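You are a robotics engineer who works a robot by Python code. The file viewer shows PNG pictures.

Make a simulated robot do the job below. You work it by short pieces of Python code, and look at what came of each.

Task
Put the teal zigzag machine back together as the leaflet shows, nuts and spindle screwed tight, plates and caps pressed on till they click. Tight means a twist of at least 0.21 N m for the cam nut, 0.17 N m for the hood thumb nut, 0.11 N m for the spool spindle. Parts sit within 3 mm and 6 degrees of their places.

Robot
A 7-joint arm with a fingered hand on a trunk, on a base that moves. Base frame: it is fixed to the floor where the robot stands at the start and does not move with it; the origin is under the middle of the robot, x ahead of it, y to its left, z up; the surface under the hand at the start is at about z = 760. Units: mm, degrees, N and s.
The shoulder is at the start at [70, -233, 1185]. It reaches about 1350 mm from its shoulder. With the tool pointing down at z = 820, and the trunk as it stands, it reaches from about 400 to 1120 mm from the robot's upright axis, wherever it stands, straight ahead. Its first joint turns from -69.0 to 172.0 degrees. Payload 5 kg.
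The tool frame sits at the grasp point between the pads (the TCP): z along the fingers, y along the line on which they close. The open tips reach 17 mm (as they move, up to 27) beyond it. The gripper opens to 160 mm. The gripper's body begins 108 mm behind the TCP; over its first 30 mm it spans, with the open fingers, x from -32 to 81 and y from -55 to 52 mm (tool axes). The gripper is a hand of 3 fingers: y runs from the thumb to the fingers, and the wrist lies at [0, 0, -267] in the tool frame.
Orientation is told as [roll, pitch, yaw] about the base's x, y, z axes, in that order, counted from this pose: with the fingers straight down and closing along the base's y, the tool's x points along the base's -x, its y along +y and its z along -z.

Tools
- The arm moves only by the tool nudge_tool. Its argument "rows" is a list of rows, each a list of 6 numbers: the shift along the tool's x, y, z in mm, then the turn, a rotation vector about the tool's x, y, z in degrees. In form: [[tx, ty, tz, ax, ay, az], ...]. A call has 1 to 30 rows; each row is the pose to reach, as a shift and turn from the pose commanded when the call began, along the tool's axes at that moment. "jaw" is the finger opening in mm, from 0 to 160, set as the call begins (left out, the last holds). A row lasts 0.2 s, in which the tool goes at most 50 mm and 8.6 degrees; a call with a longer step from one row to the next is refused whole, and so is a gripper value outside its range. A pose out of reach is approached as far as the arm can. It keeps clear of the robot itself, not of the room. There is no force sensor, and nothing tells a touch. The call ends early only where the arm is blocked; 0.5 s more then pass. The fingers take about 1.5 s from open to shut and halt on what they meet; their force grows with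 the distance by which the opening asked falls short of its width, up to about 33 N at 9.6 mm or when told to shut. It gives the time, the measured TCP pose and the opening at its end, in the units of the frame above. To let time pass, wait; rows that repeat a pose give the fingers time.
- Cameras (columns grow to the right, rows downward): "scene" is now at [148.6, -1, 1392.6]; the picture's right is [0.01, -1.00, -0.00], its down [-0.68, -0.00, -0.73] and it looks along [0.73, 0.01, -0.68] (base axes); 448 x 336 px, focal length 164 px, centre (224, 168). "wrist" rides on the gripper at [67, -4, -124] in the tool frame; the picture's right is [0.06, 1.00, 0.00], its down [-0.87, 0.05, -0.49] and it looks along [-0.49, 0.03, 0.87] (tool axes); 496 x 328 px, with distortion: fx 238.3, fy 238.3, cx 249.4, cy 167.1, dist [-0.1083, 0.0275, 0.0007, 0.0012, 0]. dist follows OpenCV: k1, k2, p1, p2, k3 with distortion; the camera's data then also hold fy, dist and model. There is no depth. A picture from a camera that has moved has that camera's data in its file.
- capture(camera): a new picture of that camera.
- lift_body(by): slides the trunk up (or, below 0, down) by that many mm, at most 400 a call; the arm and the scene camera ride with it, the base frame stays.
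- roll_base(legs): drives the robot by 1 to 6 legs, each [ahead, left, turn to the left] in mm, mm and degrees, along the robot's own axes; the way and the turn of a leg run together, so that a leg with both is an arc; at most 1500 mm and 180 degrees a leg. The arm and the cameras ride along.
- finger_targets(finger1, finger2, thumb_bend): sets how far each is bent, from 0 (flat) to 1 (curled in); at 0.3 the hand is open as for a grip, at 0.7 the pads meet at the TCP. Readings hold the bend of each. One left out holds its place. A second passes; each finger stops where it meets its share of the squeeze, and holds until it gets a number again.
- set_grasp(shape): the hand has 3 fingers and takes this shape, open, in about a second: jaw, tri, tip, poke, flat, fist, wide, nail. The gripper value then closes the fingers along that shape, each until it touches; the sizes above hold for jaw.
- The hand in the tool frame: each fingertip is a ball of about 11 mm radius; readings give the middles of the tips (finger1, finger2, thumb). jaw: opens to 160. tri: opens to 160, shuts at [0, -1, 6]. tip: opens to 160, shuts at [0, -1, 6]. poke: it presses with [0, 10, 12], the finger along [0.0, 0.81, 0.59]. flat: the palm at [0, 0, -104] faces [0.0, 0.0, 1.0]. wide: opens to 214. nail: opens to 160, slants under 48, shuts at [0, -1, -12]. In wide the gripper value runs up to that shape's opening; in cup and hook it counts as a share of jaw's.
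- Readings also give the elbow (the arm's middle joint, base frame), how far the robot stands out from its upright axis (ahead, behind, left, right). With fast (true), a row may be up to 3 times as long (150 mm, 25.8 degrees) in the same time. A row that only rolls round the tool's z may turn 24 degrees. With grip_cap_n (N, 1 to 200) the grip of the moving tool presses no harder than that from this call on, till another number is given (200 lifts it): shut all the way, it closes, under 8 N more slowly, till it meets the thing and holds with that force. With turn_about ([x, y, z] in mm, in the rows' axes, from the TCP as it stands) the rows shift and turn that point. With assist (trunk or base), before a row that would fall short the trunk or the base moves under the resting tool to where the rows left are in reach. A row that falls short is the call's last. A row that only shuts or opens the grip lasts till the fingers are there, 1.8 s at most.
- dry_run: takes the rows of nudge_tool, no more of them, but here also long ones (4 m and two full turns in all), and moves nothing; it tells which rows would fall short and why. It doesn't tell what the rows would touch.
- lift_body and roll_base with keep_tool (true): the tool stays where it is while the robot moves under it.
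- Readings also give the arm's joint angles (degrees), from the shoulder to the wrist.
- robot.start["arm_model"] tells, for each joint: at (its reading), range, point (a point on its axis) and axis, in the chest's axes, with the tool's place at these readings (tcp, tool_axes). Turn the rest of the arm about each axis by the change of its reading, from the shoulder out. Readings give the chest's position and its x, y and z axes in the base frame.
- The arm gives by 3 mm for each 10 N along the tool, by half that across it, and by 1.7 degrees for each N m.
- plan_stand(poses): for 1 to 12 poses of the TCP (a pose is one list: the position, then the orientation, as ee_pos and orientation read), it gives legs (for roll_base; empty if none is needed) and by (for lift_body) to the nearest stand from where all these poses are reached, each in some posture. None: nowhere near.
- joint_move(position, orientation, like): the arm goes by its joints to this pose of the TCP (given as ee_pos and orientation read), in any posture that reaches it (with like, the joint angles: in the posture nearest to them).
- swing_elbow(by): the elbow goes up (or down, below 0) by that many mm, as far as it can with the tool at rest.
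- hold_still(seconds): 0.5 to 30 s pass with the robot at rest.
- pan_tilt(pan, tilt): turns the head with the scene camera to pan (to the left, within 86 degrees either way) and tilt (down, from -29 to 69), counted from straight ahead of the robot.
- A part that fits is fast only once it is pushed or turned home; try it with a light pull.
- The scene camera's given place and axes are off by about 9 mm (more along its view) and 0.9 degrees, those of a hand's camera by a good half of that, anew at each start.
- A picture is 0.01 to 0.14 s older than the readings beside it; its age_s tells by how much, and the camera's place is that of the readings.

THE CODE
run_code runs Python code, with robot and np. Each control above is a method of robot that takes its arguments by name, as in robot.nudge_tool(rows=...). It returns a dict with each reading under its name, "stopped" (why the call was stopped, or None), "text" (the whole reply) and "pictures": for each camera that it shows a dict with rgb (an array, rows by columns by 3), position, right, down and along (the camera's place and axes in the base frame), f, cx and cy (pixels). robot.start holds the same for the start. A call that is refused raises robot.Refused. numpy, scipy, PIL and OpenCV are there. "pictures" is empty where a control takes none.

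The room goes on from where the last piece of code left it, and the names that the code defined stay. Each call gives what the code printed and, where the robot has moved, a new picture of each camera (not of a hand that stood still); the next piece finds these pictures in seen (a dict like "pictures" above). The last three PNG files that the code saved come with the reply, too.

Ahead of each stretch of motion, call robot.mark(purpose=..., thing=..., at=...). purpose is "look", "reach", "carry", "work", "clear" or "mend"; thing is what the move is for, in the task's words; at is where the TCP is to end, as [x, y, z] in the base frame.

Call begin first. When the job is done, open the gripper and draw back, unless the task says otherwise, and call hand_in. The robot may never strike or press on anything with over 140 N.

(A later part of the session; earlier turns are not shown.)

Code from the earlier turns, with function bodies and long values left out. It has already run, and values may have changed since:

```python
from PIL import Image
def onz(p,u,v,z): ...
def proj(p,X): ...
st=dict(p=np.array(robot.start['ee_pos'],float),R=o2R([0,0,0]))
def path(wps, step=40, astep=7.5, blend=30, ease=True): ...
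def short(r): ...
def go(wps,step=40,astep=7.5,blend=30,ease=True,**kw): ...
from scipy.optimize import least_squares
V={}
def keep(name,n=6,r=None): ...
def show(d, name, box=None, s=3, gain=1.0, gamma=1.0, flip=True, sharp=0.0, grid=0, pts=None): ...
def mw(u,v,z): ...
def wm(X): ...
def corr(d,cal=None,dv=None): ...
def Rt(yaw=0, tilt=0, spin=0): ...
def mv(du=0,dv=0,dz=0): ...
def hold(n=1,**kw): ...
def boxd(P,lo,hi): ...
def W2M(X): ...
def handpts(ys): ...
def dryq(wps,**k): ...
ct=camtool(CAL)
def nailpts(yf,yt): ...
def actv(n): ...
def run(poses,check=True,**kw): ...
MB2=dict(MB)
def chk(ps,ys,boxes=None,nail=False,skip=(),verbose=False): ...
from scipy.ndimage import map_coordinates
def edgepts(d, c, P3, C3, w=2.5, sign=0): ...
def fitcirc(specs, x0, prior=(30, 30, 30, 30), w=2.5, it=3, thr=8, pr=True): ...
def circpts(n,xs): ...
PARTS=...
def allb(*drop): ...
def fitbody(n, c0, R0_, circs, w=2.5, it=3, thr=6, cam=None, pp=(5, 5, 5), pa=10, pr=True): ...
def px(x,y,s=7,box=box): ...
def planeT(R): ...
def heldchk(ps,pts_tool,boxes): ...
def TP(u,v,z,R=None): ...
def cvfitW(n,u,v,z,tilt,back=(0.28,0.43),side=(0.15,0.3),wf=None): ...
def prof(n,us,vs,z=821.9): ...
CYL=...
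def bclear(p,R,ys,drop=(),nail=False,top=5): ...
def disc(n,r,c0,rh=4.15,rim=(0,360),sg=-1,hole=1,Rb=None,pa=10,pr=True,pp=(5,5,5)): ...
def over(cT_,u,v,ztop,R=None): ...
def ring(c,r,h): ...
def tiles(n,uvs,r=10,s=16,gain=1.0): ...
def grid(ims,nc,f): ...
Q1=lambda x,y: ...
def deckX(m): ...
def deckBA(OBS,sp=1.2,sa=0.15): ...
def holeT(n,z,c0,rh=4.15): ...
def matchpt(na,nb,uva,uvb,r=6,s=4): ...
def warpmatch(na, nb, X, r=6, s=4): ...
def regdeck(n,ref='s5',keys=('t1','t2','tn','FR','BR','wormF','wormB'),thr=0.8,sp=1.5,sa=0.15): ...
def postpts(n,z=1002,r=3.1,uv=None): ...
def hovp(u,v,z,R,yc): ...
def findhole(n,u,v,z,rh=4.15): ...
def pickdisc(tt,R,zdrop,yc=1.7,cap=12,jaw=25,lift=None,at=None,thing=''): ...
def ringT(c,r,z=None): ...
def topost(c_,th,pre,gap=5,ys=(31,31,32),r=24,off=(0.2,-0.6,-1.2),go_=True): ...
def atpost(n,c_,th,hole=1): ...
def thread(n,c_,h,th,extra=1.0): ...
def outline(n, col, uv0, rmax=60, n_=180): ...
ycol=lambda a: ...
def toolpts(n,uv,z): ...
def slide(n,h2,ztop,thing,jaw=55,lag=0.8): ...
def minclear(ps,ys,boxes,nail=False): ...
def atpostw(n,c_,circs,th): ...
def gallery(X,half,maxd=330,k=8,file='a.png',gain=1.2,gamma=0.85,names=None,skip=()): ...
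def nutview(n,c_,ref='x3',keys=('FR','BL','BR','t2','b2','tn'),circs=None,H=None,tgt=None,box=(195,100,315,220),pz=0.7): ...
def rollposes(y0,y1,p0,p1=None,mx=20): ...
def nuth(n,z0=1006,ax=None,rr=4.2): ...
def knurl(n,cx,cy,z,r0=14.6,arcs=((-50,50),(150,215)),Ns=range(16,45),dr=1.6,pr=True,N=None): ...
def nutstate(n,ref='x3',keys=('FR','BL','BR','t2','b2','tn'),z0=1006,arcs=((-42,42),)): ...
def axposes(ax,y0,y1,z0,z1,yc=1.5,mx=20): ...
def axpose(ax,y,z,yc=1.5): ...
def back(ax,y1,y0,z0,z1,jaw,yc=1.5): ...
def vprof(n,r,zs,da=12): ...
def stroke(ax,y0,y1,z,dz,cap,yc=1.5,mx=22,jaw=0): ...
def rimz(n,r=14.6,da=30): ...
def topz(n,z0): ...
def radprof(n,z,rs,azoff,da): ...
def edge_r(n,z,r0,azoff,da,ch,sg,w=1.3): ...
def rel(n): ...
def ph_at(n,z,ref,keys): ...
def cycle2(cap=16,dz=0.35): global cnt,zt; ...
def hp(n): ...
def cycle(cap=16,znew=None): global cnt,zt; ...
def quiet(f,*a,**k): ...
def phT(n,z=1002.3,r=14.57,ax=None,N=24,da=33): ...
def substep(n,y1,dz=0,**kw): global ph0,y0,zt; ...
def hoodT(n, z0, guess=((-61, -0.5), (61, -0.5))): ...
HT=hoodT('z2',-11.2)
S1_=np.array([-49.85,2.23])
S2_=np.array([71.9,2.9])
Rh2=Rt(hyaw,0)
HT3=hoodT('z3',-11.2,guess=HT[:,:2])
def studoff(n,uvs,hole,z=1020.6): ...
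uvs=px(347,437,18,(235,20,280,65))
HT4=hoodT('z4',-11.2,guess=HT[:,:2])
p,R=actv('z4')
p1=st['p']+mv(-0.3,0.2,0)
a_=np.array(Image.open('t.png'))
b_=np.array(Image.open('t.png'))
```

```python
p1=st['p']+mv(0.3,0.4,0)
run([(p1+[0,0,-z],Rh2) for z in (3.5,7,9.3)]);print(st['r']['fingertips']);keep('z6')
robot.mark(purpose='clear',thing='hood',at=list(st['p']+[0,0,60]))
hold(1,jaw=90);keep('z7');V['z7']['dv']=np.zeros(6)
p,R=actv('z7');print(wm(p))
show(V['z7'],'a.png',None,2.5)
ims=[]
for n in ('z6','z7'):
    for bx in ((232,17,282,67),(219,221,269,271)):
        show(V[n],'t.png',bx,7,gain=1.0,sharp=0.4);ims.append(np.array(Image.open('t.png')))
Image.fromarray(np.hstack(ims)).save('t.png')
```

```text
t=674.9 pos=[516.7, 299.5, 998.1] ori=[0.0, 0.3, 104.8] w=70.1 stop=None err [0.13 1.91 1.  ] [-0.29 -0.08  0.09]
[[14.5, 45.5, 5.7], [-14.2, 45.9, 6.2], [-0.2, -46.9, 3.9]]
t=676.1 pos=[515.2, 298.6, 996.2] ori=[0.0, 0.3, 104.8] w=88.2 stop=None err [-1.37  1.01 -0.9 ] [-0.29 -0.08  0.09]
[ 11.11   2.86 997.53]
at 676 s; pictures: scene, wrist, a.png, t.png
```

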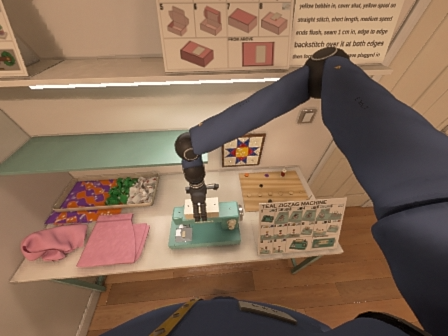

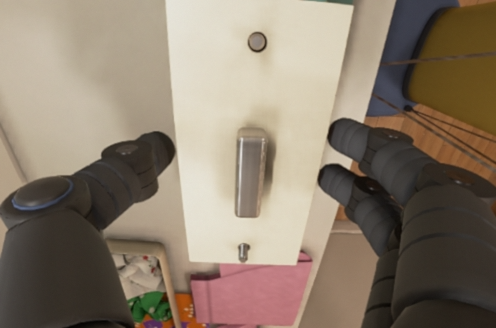

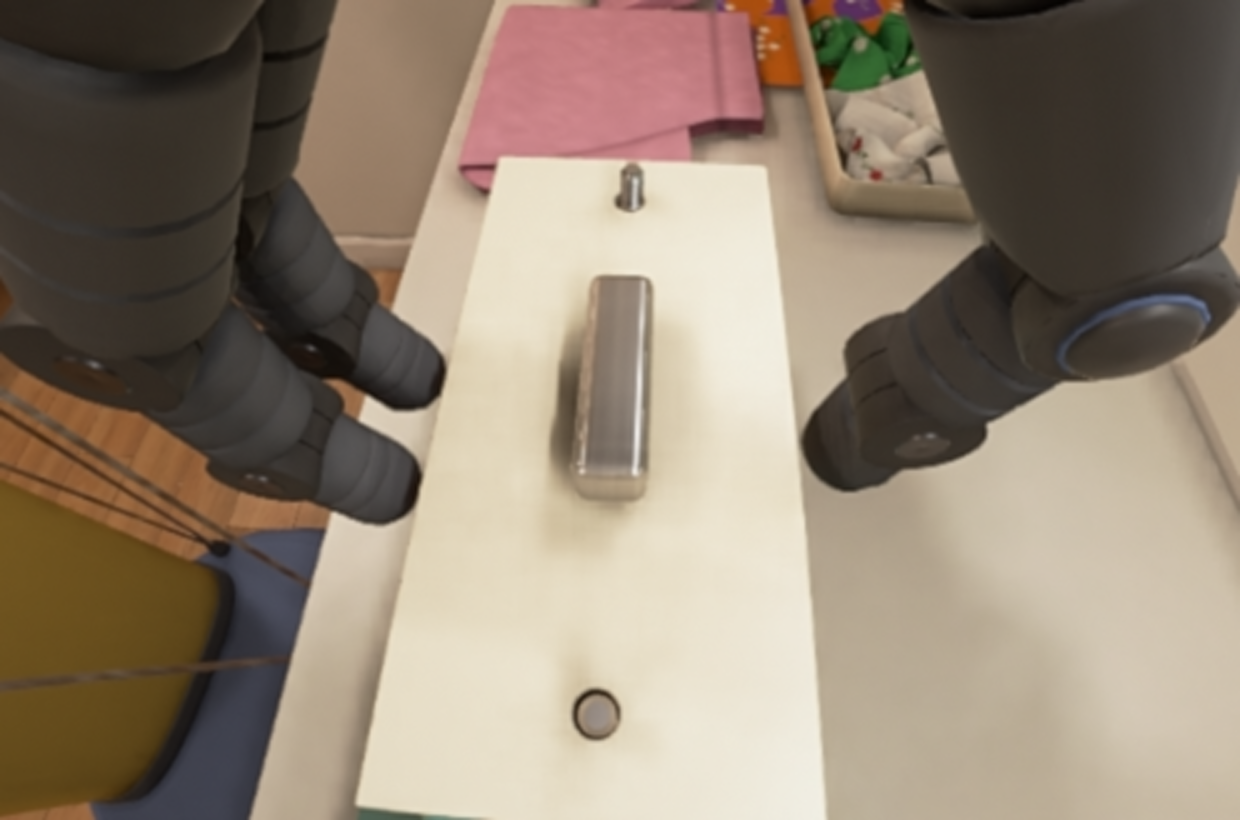

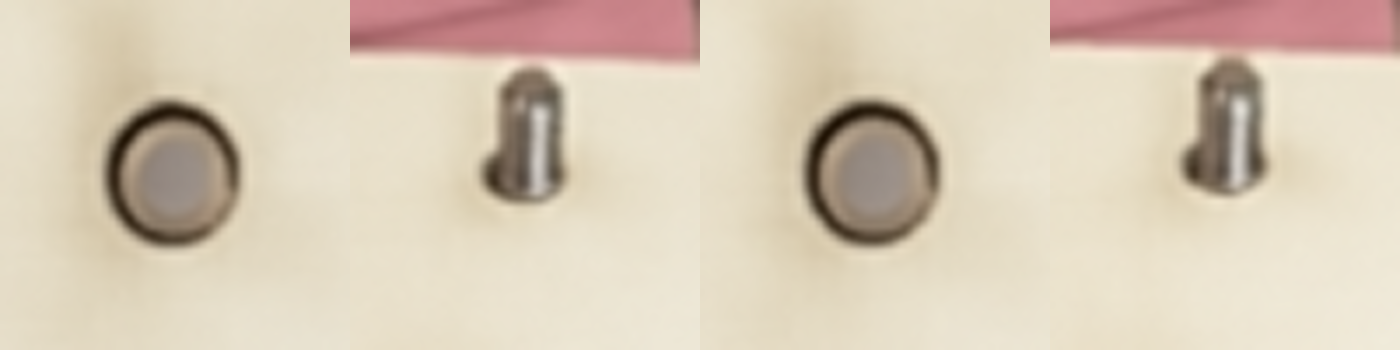

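```python
show(V['z7'],'a.png',(222,112,284,228),9,gain=1.0,sharp=0.5,grid=10)
X=mw(494,279.5,830)
ims=[]
for n in ('u1','u11'):
    d=V[n];im=None
    P_=[]
    for z in (821.5,837.5):
        for u in (472,517):
            for v in (273.6,285.6): P_.append(mw(u,v+(u-494)*0.018,z))
    uv=proj(corr(d),np.array(P_));c_=uv.mean(0);show(d,'t.png',(c_[0]-40,c_[1]-24,c_[0]+40,c_[1]+24),12,gain=1.2,sharp=0.5,pts=uv);ims.append(np.array(Image.open('t.png'))[:560,:950])
Image.fromarray(np.vstack(ims)).save('t.png')
gallery(mw(420.5,136.5,774),20,k=4,file='b.png',gain=2.0,maxd=300)
```

```text
[(166, 'u12'), (173, 'u11'), (175, 't2'), (181, 't1'), (184, 'x7'), (184, 'x6'), (188, 's3'), (203, 'h5'), (204, 'h4'), (205, 'h3'), (205, 'x4'), (208, 's4'), (215, 'p1'), (219, 'h2'), (219, 's2'), (232, 'p8'), (238, 'u2'), (238, 'r6'), (245, 'r2'), (249, 'u1'), (252, 'r7'), (260, 'x2'), (268, 'x1'), (272, 'h1'), (286, 'b4'), (291, 'b3')]
at 676 s; pictures: a.png, t.png, b.png
```

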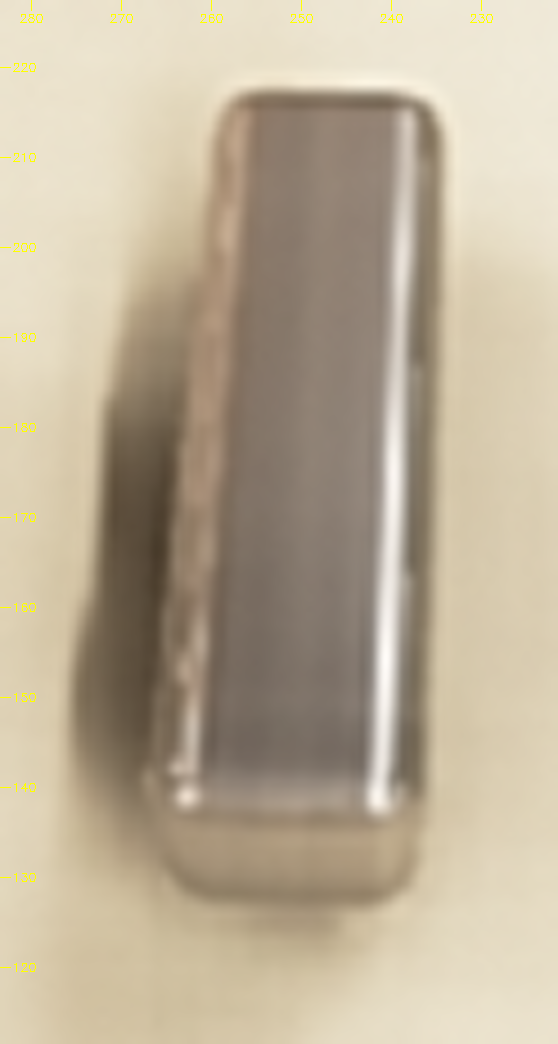

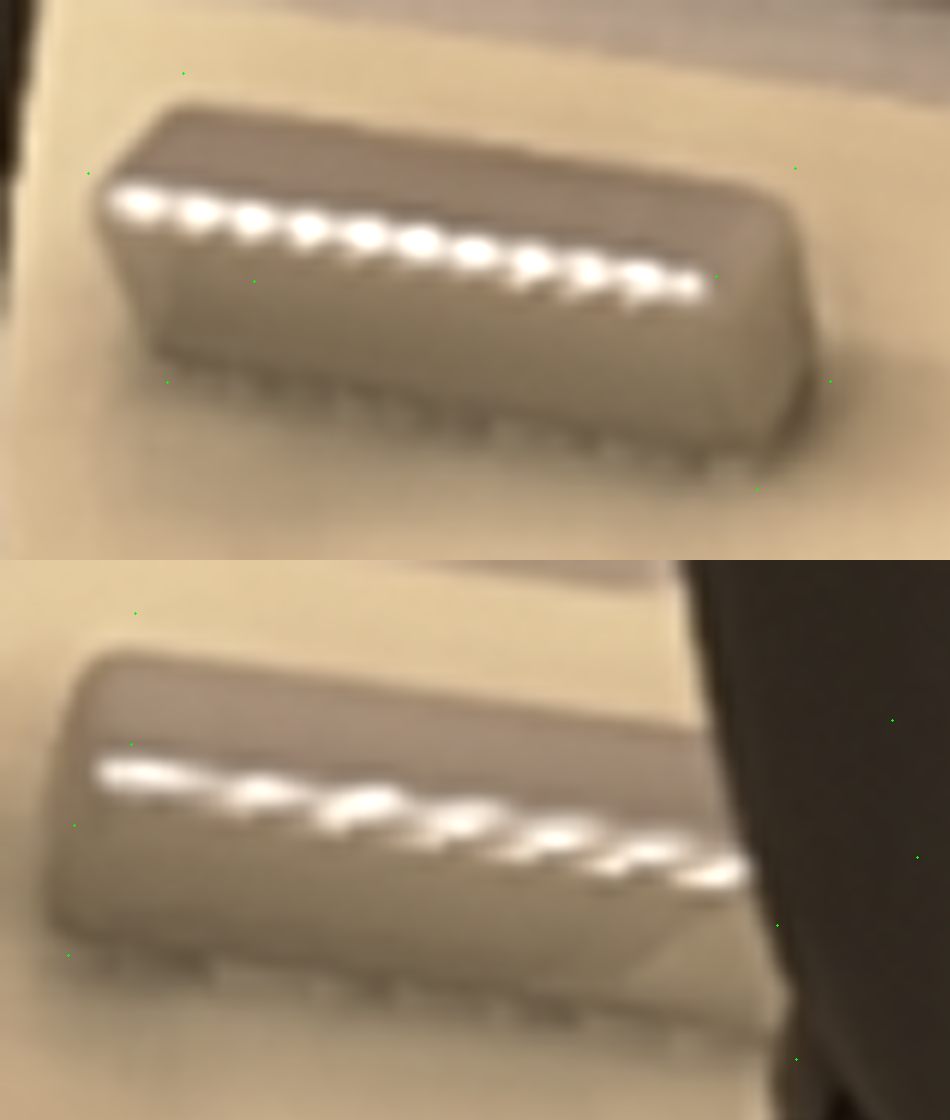

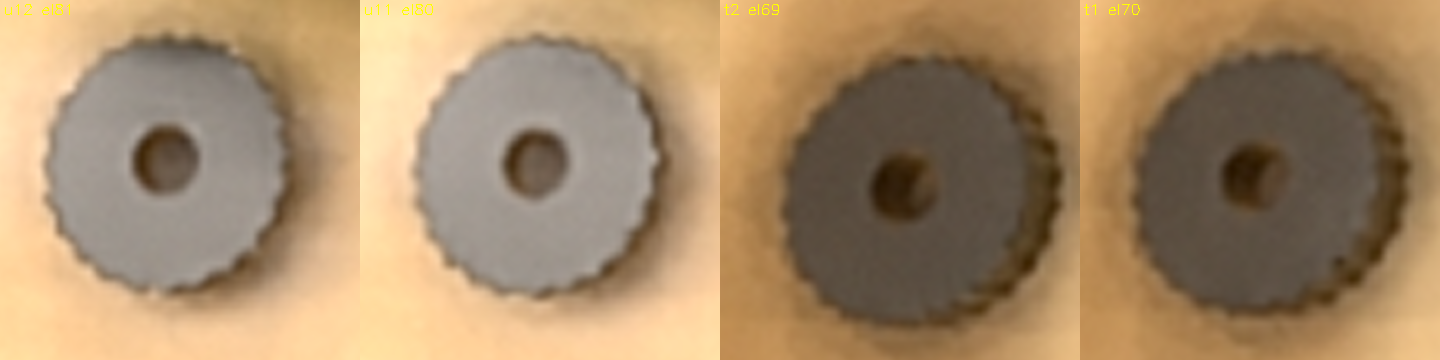

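```python
n='z7';d=corr(V[n]);zt_=actv(n)[0][2]+12.0
print(wm(onz(d,252,126.7,zt_)),[wm(onz(d,246,217.3,zt_+h_)).round(1) for h_ in (12,13,14,15)],zt_)
go([(st['p']+[0,0,62],Rh2)],step=35)
r=robot.set_grasp(shape='nail');st['r']=r;print(short(r))
keep('z8');V['z8']['dv']=np.zeros(6);show(V['z8'],'a.png',None,2.5)
```

```text
[  34.32    2.49 1009.53] [array([ -12.8,    2.6, 1021.5]), array([ -11.9,    2.6, 1022.5]), array([ -11. ,    2.7, 1023.5]), array([ -10.2,    2.7, 1024.5])] 1009.5342194867618
t=677.8 pos=[517.7, 297.3, 1058.5] ori=[0.0, 0.3, 104.8] w=88.3 stop=None err [ 1.13 -0.29 -0.6 ] [-0.29 -0.08  0.09]
t=678.7 pos=[517.8, 297.4, 1058.6] ori=[0.0, 0.3, 104.8] w=155.6 stop=None
at 679 s; pictures: scene, wrist, a.png
```

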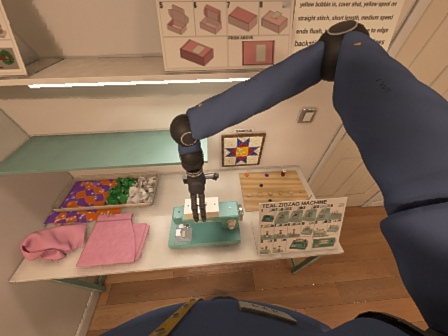

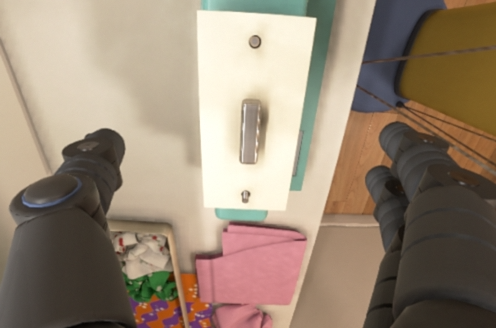

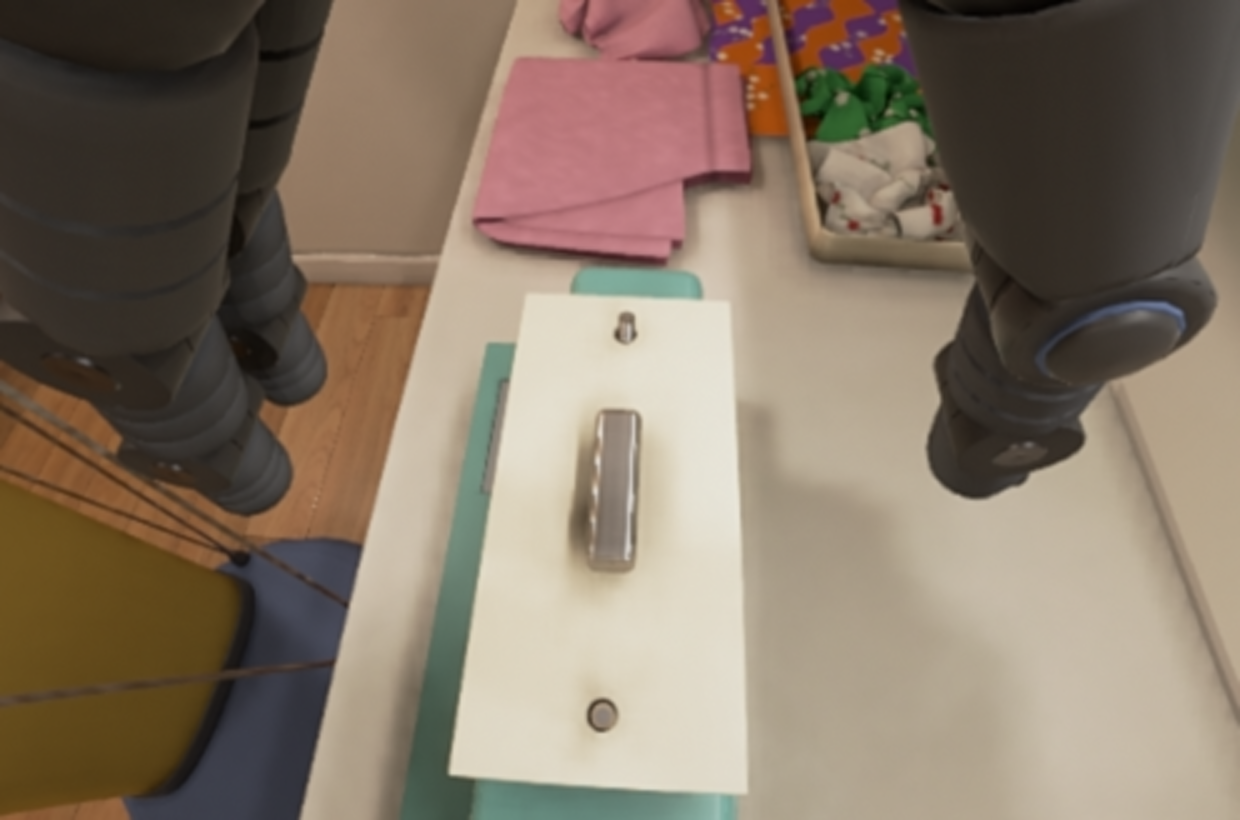

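```python
HZ=1009.4
def hoodsegs(h,m=3):
    cu,cv,ya,L,W=h;c_,s_=np.cos(np.radians(ya)),np.sin(np.radians(ya));out=[]
    for (x0,y0,x1,y1,k) in ((-L/2+m,-W/2,L/2-m,-W/2,50),(-L/2+m,W/2,L/2-m,W/2,50),(-L/2,-W/2+m,-L/2,W/2-m,26),(L/2,-W/2+m,L/2,W/2-m,26)):
        t=np.linspace(0,1,k);x=x0+(x1-x0)*t;y=y0+(y1-y0)*t;out.append(np.array([mw(cu+c_*a_-s_*b_,cv+s_*a_+c_*b_,HZ) for a_,b_ in zip(x,y)]))
    return out
def hoodedges(n,h,w):
    d=V[n];cam=corr(d);D=[]
    for i,P3 in enumerate(hoodsegs(h)):
        uv=proj(cam,P3);vis=(uv[:,0]>5)&(uv[:,0]<490)&(uv[:,1]>5)&(uv[:,1]<322)&(((P3-cam['position'])@np.array(cam['along']))>0.45*np.linalg.norm(P3-cam['position'],axis=1))
        if vis.sum()<3: D.append((np.zeros(0,int),np.zeros((0,2)),np.zeros((0,2))));continue
        idx=np.where(vis)[0];e,nn,m=edgepts(d,cam,P3[idx],mw(h[0],h[1],HZ),w,-1)
        g=d['f32'].mean(2);ins=map_coordinates(g,(e-2.5*nn)[:,::-1].T,order=1,mode='nearest');out=map_coordinates(g,(e+3*nn)[:,::-1].T,order=1,mode='nearest')
        ok=(m>10)&(ins>150)&(out>92);D.append((idx[ok],e[ok],nn[ok]))
    return D
def hoodres(n,h,D,dv):
    cam=corr(V[n],None,dv);S=hoodsegs(h);return np.concatenate([((proj(cam,S[i][idx])-e)*nn).sum(1) for i,(idx,e,nn) in enumerate(D) if len(idx)])
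def reghood(n,sp=1.3,sa=0.15,pr=True):
    V[n]['dv']=np.zeros(6)
    for w in (5,2,1.2):
        D=hoodedges(n,HOOD,w)
        s=least_squares(lambda x:np.r_[hoodres(n,HOOD,D,x)/0.5,x[:3]/sp,x[3:]/sa],V[n]['dv'],loss='soft_l1');V[n]['dv']=s.x
    if pr: print(n,'dv',s.x.round(2),'n',[len(q[0]) for q in D],'rms %.2f'%np.sqrt(np.mean(hoodres(n,HOOD,D,s.x)**2)))
    return np.vstack([q[1] for q in D])
HOOD=np.array([11.0,2.5,0.3,155.7,75.5])
for n in ('z7','z8'):
    reghood(n)
    h_=fitcirc({n:(0,360,1)},[71.9,2.9,HZ,3.87],prior=(3,3,0.001,0.3));s_=fitcirc({n:(0,360,-1)},[71.9,2.9,1020,3.0],prior=(3,3,0.001,0.3),w=1.5)
    h_=fitcirc({n:(-100,100,1)},[-49.85,2.23,HZ,3.87],prior=(3,3,0.001,0.01),w=1.5)
show(V['z7'],'t.png',(228,222,262,268),16,sharp=0.4,pts=circpts('z7',[(-49.85,2.23,1020.6,2.2),(-49.85,2.23,HZ,3.0),(h_[0],h_[1],HZ,3.87)])[::3])
```

```text
z7 dv [-0.09  0.02 -0.24  0.06  0.09 -0.08] n [41, 47, 25, 0] rms 0.16
circle [  72.05    2.92 1009.4     4.02] D=8.0 n [72] rms px 0.10
circle [  72.3     3.3  1020.      2.91] D=5.8 n [72] rms px 0.09
circle [ -49.49    2.19 1009.4     3.87] D=7.7 n [40] rms px 0.14
z8 dv [-0.72 -0.25 -0.54  0.15  0.14 -0.11] n [41, 50, 26, 24] rms 0.15
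circle [  71.99    3.02 1009.4     4.07] D=8.1 n [72] rms px 0.07
circle [  72.21    3.31 1020.      2.76] D=5.5 n [62] rms px 0.12
circle [ -49.21    2.3  1009.4     3.87] D=7.7 n [40] rms px 0.18
at 679 s; pictures: t.png
```

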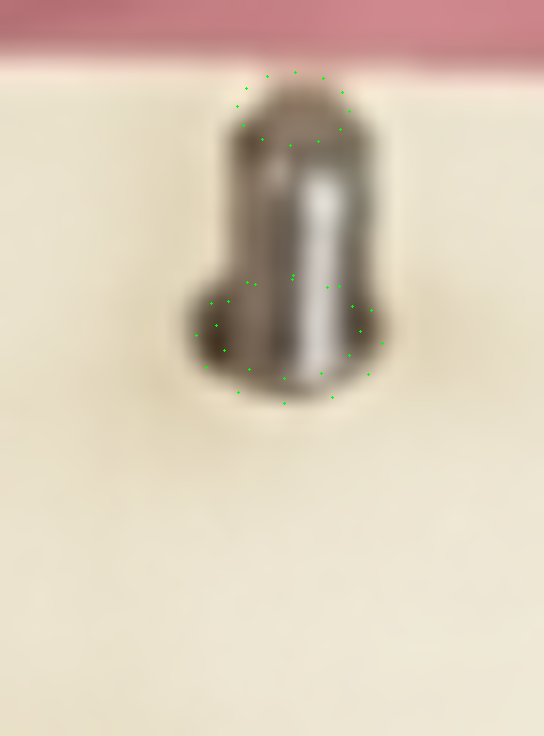

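```python
HOOD=np.array([10.67,2.1,0.3,155.7,75.5])
for k in ('stack','post','pin','worm'): PARTS.pop(k,None);MB2.pop(k,None)
MB2['hood']=((-67.5,-36,956),(89,40.5,1009.4));MB2['handle']=((-12.6,-3.7,1009),(34.5,8.5,1023.2))
CYL['ped5']=(370,195,13.6,775.2);CYL['ped6']=(299,194,13.6,775.2);CYL['orange']=(306.6,365.3,14,780)
def clr(p,R,ys,names,nail=True):
    P_,r_,nm=nailpts(ys[0],ys[2]) if nail else handpts(ys);m=W2M(p+P_@R.T);return min((boxd(m,*MB2[k])-r_).min() for k in names)
for ax,ys_ in ((S1_,range(15,146,5)),(S2_,range(35,166,5))):
    for z in (1018,1014):
        print(ax,z,' '.join('%d:%.0f/%.0f'%(y,clr(*axpose(ax,y,z,1.0),(15,15,21),['handle']),clr(*axpose(ax,y,z,1.0),(21,21,25),['handle'])) for y in ys_ if not 60<y<120))
for yaw in (110,120,133,150):
    R=Rt(yaw,0);print(yaw,bclear(hovp(420.5,136.5,768,R,1),R,(27,27,29),drop=('nut1',),nail=True,top=3),bclear(hovp(391.7,262.4,768,R,1),R,(27,27,29),drop=('nut2',),nail=True,top=2))
print(dryq([axpose(S1_,133,1018)]),dryq([axpose(S1_,25,1018)]))
```

```text
[-49.85   2.23] 1018 15:-0/-1 20:1/0 25:3/2 30:5/4 35:7/7 40:10/9 45:12/11 50:14/14 55:16/16 60:18/18 120:7/6 125:6/5 130:5/3 135:3/2 140:3/1 145:2/1
[-49.85   2.23] 1014 15:-4/-5 20:-2/-3 25:0/-0 30:3/2 35:6/5 40:8/8 45:11/10 50:13/13 55:15/15 60:17/17 120:5/5 125:4/3 130:2/1 135:0/-1 140:-1/-2 145:-1/-3
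[71.9  2.9] 1018 35:2/1 40:3/1 45:3/2 50:4/3 55:6/5 60:7/6 120:18/19 125:17/16 130:14/14 135:12/12 140:10/10 145:8/7 150:6/5 155:3/3 160:1/1 165:0/-1
[71.9  2.9] 1014 35:-1/-3 40:-1/-2 45:0/-1 50:2/1 55:4/3 60:5/5 120:18/18 125:16/16 130:14/13 135:11/11 140:9/8 145:6/6 150:4/3 155:1/0 160:-1/-2 165:-3/-4
110 [(9.5, 'ped5', 'th1'), (13.8, 'ped4', 'th0'), (45.2, 'nut2', 'th1')] [(8.4, 'ped5', 'f21'), (9.2, 'ped4', 'f11')]
120 [(4.2, 'ped5', 'th1'), (20.6, 'ped4', 'th0'), (38.7, 'ped', 'f11')] [(11.4, 'ped4', 'f11'), (15.8, 'ped5', 'f21')]
133 [(2.3, 'ped5', 'th1'), (27.9, 'ped4', 'th0'), (29.6, 'ped', 'f11')] [(10.3, 'ped4', 'f21'), (23.8, 'ped5', 'f20')]
150 [(8.5, 'ped5', 'th1'), (23.3, 'ped', 'f11'), (35.4, 'ped4', 'f10')] [(10.5, 'ped4', 'f21'), (31.9, 'ped5', 'f20')]
ok ok
at 679 s; pictures: scene, wrist
```

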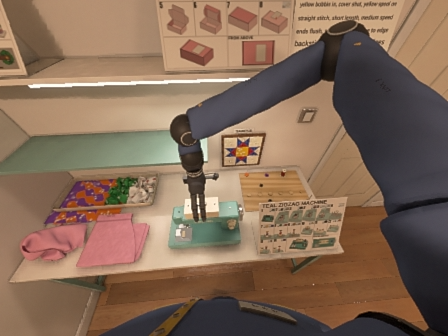

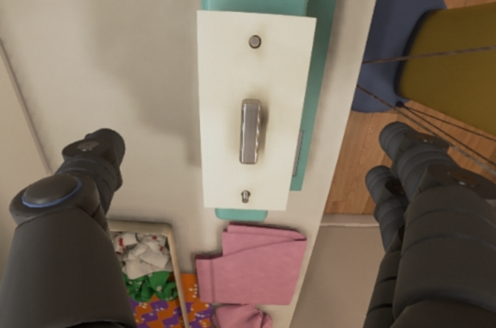

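```python
Rn=Rt(128,0);g0=hovp(391.7,263.5,768,Rn,1.0);hv=g0+[0,0,38]
wps=[(mw(120,70,1062),Rt(98,0)),(mw(300,195,975),Rt(114,0)),(hv+mv(-10,-8,70),Rt(126,0)),(hv,Rn)]
ps=path(wps,step=45,astep=7.5,blend=45);chk(ps,(27,27,29),allb(),nail=True);chk(ps[:7],(91,91,92),allb())
assert minclear(ps,(27,27,29),allb(),True)>14 and minclear(ps[:7],(91,91,92),allb())>14
robot.mark(purpose='reach',thing='hood thumb nut',at=list(g0))
run(ps,jaw=35,grip_cap_n=8);print(st['r']['fingertips'])
keep('a1');V['a1']['dv']=np.zeros(6)
xo=fitcirc({'a1':(30,230,1)},[391.7,263.5,778.5,12.8],prior=(4,4,0.001,0.5),w=5)
xh=fitcirc({'a1':(0,360,0)},[xo[0],xo[1],778.5,3.5],prior=(2,2,0.001,0.5))
p,R=actv('a1');print(R.T@(mw(*xh[:3])-p))
show(V['a1'],'a.png',(205,90,300,180),10,gain=1.8,gamma=0.8,sharp=0.4,pts=circpts('a1',[tuple(xo),tuple(xh)])[::2])
```

```text
14 rows [(29.1, 'nut2', 'th0', 13), (39.5, 'handle', 'f20', 0), (40.3, 'board', 'th0', 13), (40.9, 'stud2', 'f10', 1), (46.3, 'table', 'th0', 13), (50.6, 'hood', 'th0', 0), (59.9, 'shelf', 'th2', 2)]
7 rows [(35.9, 'hood', 'f20', 2), (40.5, 'stud2', 'f20', 2), (40.7, 'wheel', 'f20', 6), (43.9, 'sp', 'f20', 4), (52.8, 'arm', 'f20', 5), (52.8, 'col', 'f20', 5), (54.1, 'shelf', 'th1', 2)]
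t=682.0 pos=[865.7, -4.4, 807.2] ori=[0.0, 0.0, 142.2] w=35.3 stop=None err [0.56 0.96 1.2 ] [ 0.   0.  -0.1]
[[15.3, 27.7, -12.6], [-15.0, 27.2, -11.8], [-0.2, -30.2, -13.5]]
circle [393.82 263.29 778.5   13.84] D=27.7 n [40] rms px 0.40
circle [391.66 263.13 778.5    3.06] D=6.1 n [72] rms px 0.06
[-1.38  1.24 28.86]
at 682 s; pictures: scene, wrist, a.png
```

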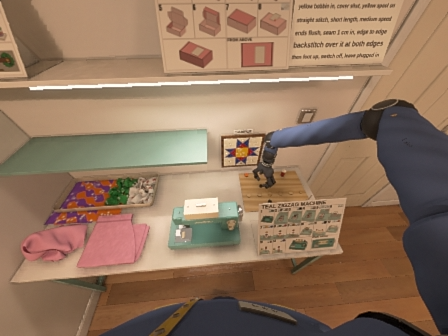

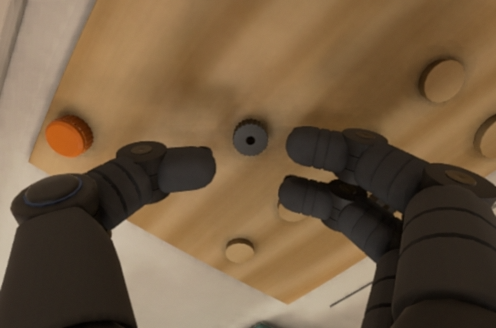

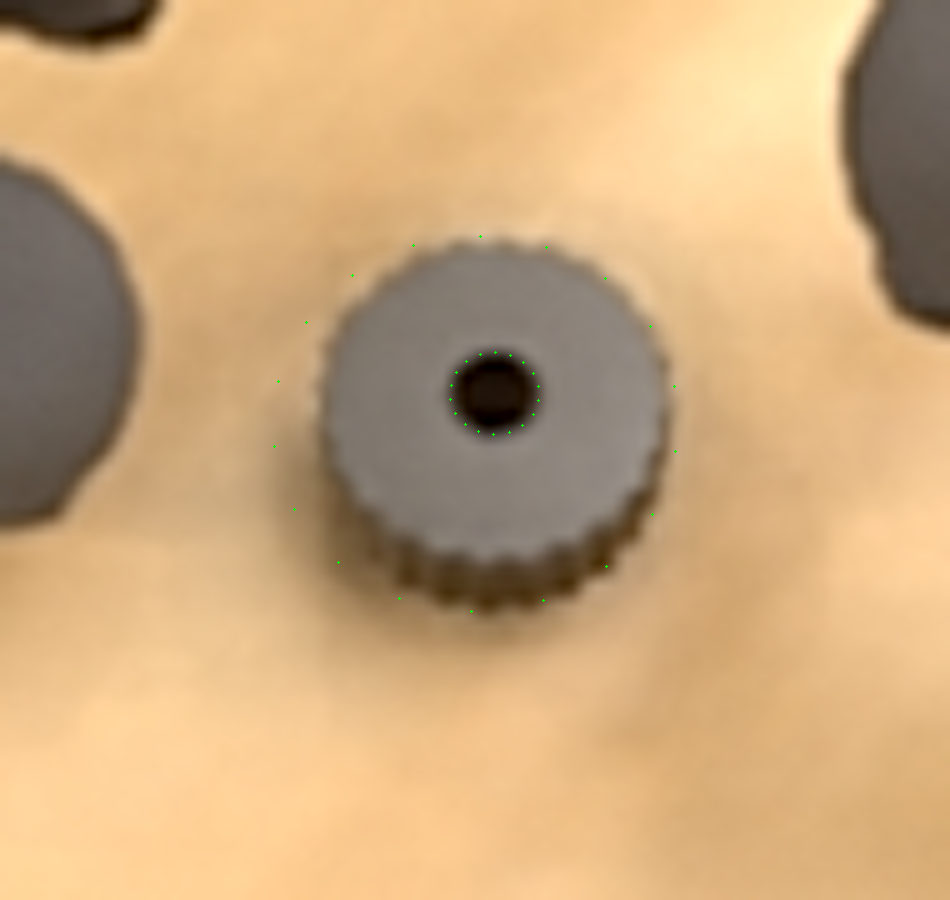

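```python
xo=fitcirc({'a1':(0,360,0)},[xh[0],xh[1],778.5,12],prior=(0.05,0.05,0.001,1),w=1.5)
cam=wm(V['a1']['position']);az=np.degrees(np.arctan2(cam[1]-xh[1],cam[0]-xh[0]))
xb=fitcirc({'a1':(az-40,az+40,1)},[xh[0],xh[1],768,xo[3]],prior=(0.001,0.001,4,0.001),w=2)
knurl('a1',xh[0],xh[1],778.5,r0=xo[3],arcs=((-180,180),))
def downto(n,X,R,z,yc=1.0,zs=(0.25,0.6,0.87,1.0),bias=(0.2,0.4)):
    # X: part centre as seen in view n; go there by the camera's and the joints' mean pose
    p,Rv=actv(n);t=Rv.T@(X-p);pm=0.5*(p+V[n]['meas'][0]);e=pm-V[n]['cmd'][0]
    tg=V[n]['cmd'][0]+Rv@t-R@np.array([0,yc,0]);tg[:2]+=0.5*(e[:2]-np.array([-0.5,-0.5]));tg[2]=z;p0=st['p'].copy()
    run([(np.r_[p0[:2]+(tg[:2]-p0[:2])*min(1,f*2.5),p0[2]+(z-p0[2])*f],R) for f in zs]);print(st['r']['fingertips'])
downto('a1',mw(*xh[:3]),Rn,768.5)
keep('a2');V['a2']['dv']=np.zeros(6)
tc=[(3.08,0,0,360,0),(xo[3],0,40,140,0),(xo[3],0,215,325,0)]
c,Rc,pts=fitbody('a2',np.array([0,1.0,-9]),planeT(actv('a2')[1]),tc,pp=(3,3,1.5),pa=0.1,w=4)
show(V['a2'],'a.png',(195,110,315,220),8,gain=1.8,gamma=0.8,sharp=0.4,pts=pts)
```

```text
circle [391.63 263.13 778.5   11.99] D=24.0 n [70] rms px 0.37
circle [391.66 263.13 767.41  11.99] D=24.0 n [16] rms px 0.20
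a1 N 23 phase 5.82 (mod 15.65) amp 2784 top [(23, 2783), (24, 1861), (22, 1671), (25, 1165)] hand yaw 135.8
t=683.9 pos=[864.1, -4.1, 769.5] ori=[-0.1, 0.1, 142.1] w=34.8 stop=None err [-0.36  0.31  1.  ] [ 0.02 -0.14 -0.2 ]
[[15.3, 27.7, -12.6], [-15.0, 27.2, -11.8], [-0.2, -30.2, -13.5]]
a2 d [-0.07  0.35 -0.67 -0.   -0.01] n [36, 25, 28] res [-0.11, 0.05, 0.05] c [-0.35  1.07 -8.33] axis [ 0. -0. -1.]
at 684 s; pictures: scene, wrist, a.png
```

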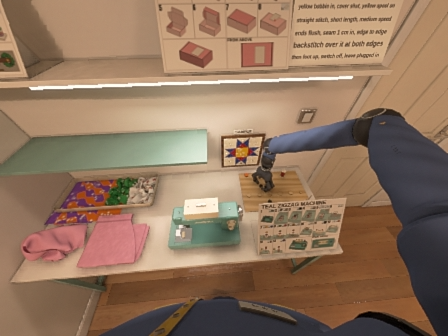

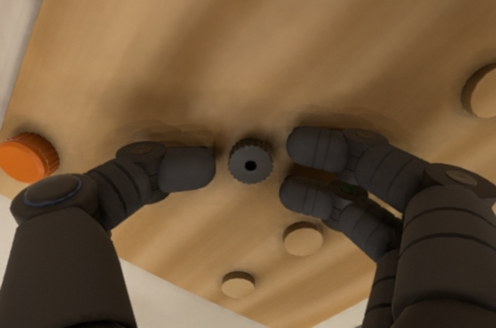

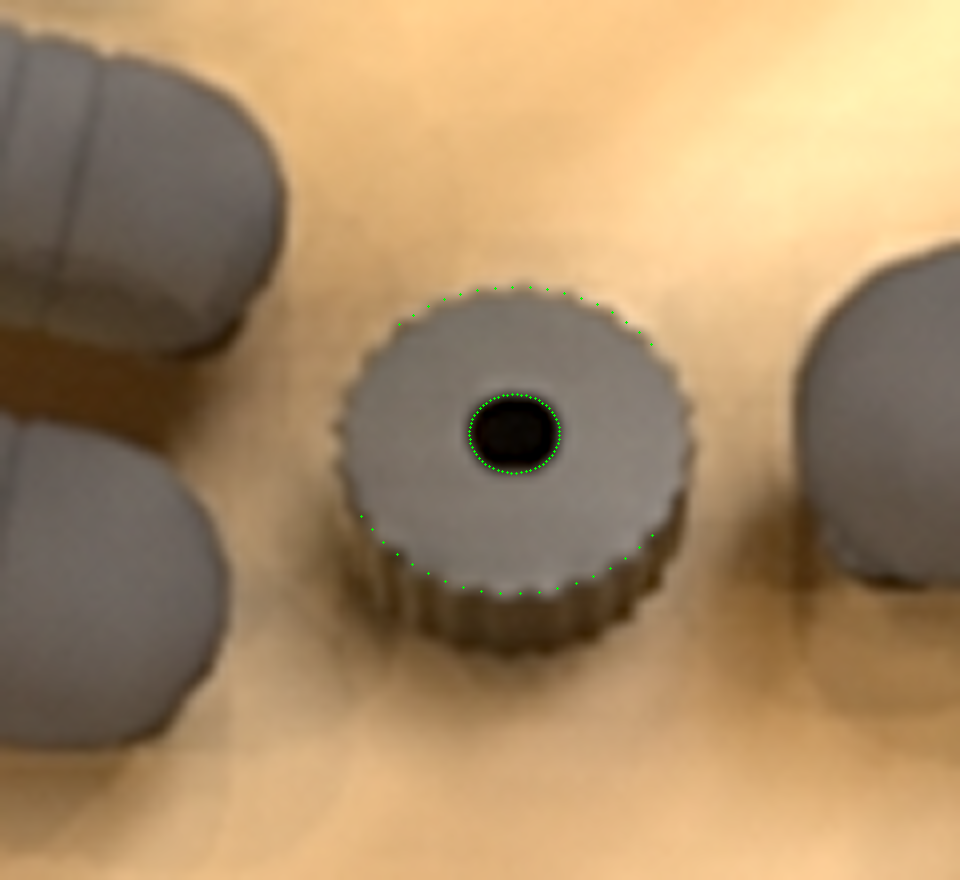

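```python
hold(2,jaw=0,grip_cap_n=8);print(st['r']['fingertips'])
robot.mark(purpose='carry',thing='hood thumb nut',at=list(mw(-49.85,2.23,1020)))
p0=st['p'].copy()
run([(p0+[0,0,z],Rn) for z in (4,11,20)]);print(st['r']['fingertips'])
keep('a3');V['a3']['dv']=np.zeros(6)
tc=[(3.08,0,0,360,0),(11.99,0,50,100,0),(11.99,0,245,320,0)]
c,Rc,pts=fitbody('a3',c,planeT(actv('a3')[1]),tc,pp=(3,3,1.5),pa=6,w=4)
show(V['a3'],'a.png',(205,115,305,210),9,gain=1.8,gamma=0.8,sharp=0.4,pts=pts)
```

```text
t=685.6 pos=[864.0, -4.0, 769.8] ori=[-0.1, 0.1, 142.1] w=13.1 stop=None err [-0.46  0.41  1.3 ] [ 0.02 -0.14 -0.2 ]
[[14.8, 16.0, -12.0], [-14.8, 14.6, -12.1], [-0.5, -20.2, -13.8]]
t=686.7 pos=[864.5, -4.9, 789.3] ori=[0.0, 0.1, 142.0] w=12.4 stop=None err [ 0.04 -0.49  0.8 ] [-0.06 -0.08 -0.3 ]
[[14.8, 16.0, -12.0], [-14.8, 14.6, -12.1], [-0.5, -20.2, -13.8]]
a3 d [-0.66 -0.86  1.66 -3.17 -0.67] n [36, 13, 18] res [-0.0, 0.05, -0.02] c [ 0.51  1.73 -9.99] axis [-0.06  0.01 -1.  ]
at 687 s; pictures: scene, wrist, a.png
```

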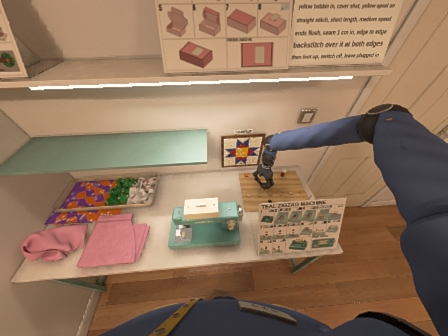

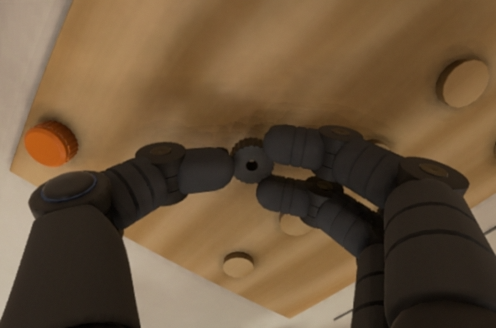

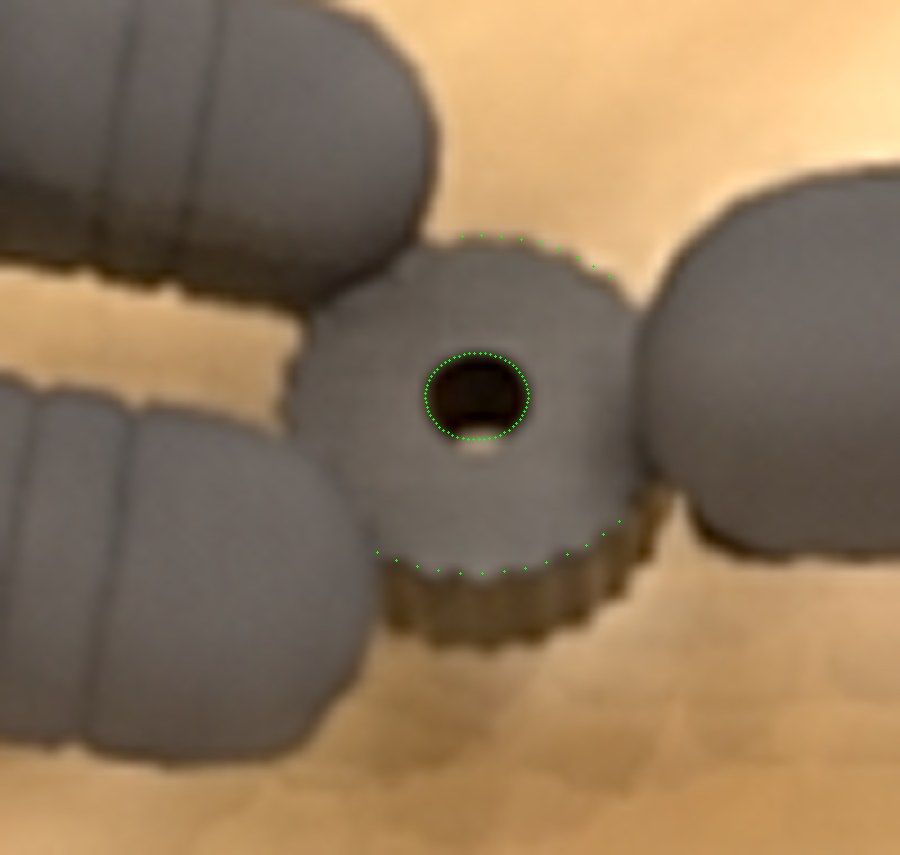

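```python
best=None
for H in np.arange(9,13,0.25):
    c_,R_,_=fitbody('a2',np.array([-0.35,1.07,-8.8]),planeT(actv('a2')[1]),[(3.08,0,0,360,0),(11.99,0,40,140,0),(11.99,0,215,325,0),(11.99,-H,240,300,0)],pp=(3,3,0.01),pa=3,w=2,pr=False)
    if best is None or abs(R_[0,2])<best[0]: best=(abs(R_[0,2]),H,c_)
print(best);TH=best[1]
tc=[(3.08,0,20,160,0),(11.99,0,50,100,0),(11.99,0,245,320,0),(11.99,-TH,250,310,0)]
c,Rc,pts=fitbody('a3',np.array([0.2,1.7,-9.0]),planeT(actv('a3')[1]),tc,pp=(3,3,0.5),pa=6,w=3)
PARTS.pop('nut2');CYL.pop('nut2')
cb=c-TH*Rc[:,2];print(cb)
Rs=Rt(128,0);hv=over(cb,S1_[0]+0.2,S1_[1]-0.5,1020.6+2.8,Rs)
wps=[(mw(378,250,860),Rs),(mw(215,130,1045),Rs),(mw(20,35,1068),Rs),(hv[0]+mv(3,2,30),Rs),hv]
ps=path(wps,step=38,astep=6,blend=45)
chk(ps,(15,15,21),allb('stud1'),nail=True);heldchk(ps,ring(c,12,TH),allb());print(dryq(wps))
assert minclear(ps,(15,15,21),allb('stud1'),True)>5
run(ps);print(st['r']['fingertips'])
def tnview(n,c_,ax,box=(200,105,310,215),pz=0.3,circs=None,H=None,ztop=1020.6,rs=2.2):
    H=H or TH;keep(n);E=reghood(n)
    c2,Rc,pts=fitbody(n,c_,planeT(actv(n)[1]),circs or tc,pp=(3,3,pz),pa=3,w=3,pr=False)
    p,R=actv(n);h=wm(p+R@c2);hb=wm(p+R@(c2-H*Rc[:,2]));print('c',c2.round(2),'axis',Rc[:,2].round(3),'top',h.round(2),'bottom',hb.round(2),'stud',ax,'tcp',wm(p).round(1),st['r']['fingertips'])
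    show(V[n],'b.png',None,2.5,pts=E)
    show(V[n],'a.png',box,8,gain=1.5,gamma=0.8,sharp=0.4,pts=np.r_[pts[::2],circpts(n,[(ax[0],ax[1],ztop,rs)])[::3]]);return c2,h,hb
c,h,hb=tnview('a4',c,S1_)
```

```text
(np.float64(7.567730288158461e-05), np.float64(11.5), array([-0.12,  1.06, -8.8 ]))
a3 d [-0.09  0.99 -1.37 -0.78 -0.5 ] n [14, 13, 19, 15] res [-0.09, 0.13, -0.05, 0.05] c [-0.79  1.79 -7.63] axis [-0.01  0.01 -1.  ]
[-0.64  1.72  3.87]
19 rows [(12.0, 'handle', 'f10', 18), (18.2, 'hood', 'th0', 18), (42.5, 'board', 'th0', 0), (48.5, 'table', 'th0', 0), (49.6, 'stud2', 'f20', 13), (50.3, 'shelf', 'th2', 12), (69.9, 'orange', 'th1', 0)]
held [(5.9, 'stud1', 18), (14.0, 'hood', 18), (25.2, 'handle', 18), (38.4, 'board', 0), (44.4, 'table', 0), (49.6, 'stud2', 14)]
ok
t=691.5 pos=[505.7, 356.1, 1028.2] ori=[0.1, 0.1, 142.0] w=11.7 stop=None err [ 2.29 -1.74  0.93] [-0.14 -0.02 -0.3 ]
[[15.0, 16.0, -11.1], [-15.1, 14.9, -12.6], [-0.8, -20.5, -12.5]]
a4 dv [-2.78  2.21 -5.34  0.06  0.   -0.15] n [8, 26, 4, 0] rms 0.25
c [-0.47  1.14 -7.67] axis [ 0.   -0.07 -1.  ] top [ -51.05    2.07 1030.54] bottom [ -50.63    1.46 1019.06] stud [-49.85   2.23] tcp [ -51.4    3.3 1022.9] [[15.0, 16.0, -11.1], [-15.1, 14.9, -12.6], [-0.8, -20.5, -12.5]]
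at 692 s; pictures: scene, wrist, b.png, a.png
```

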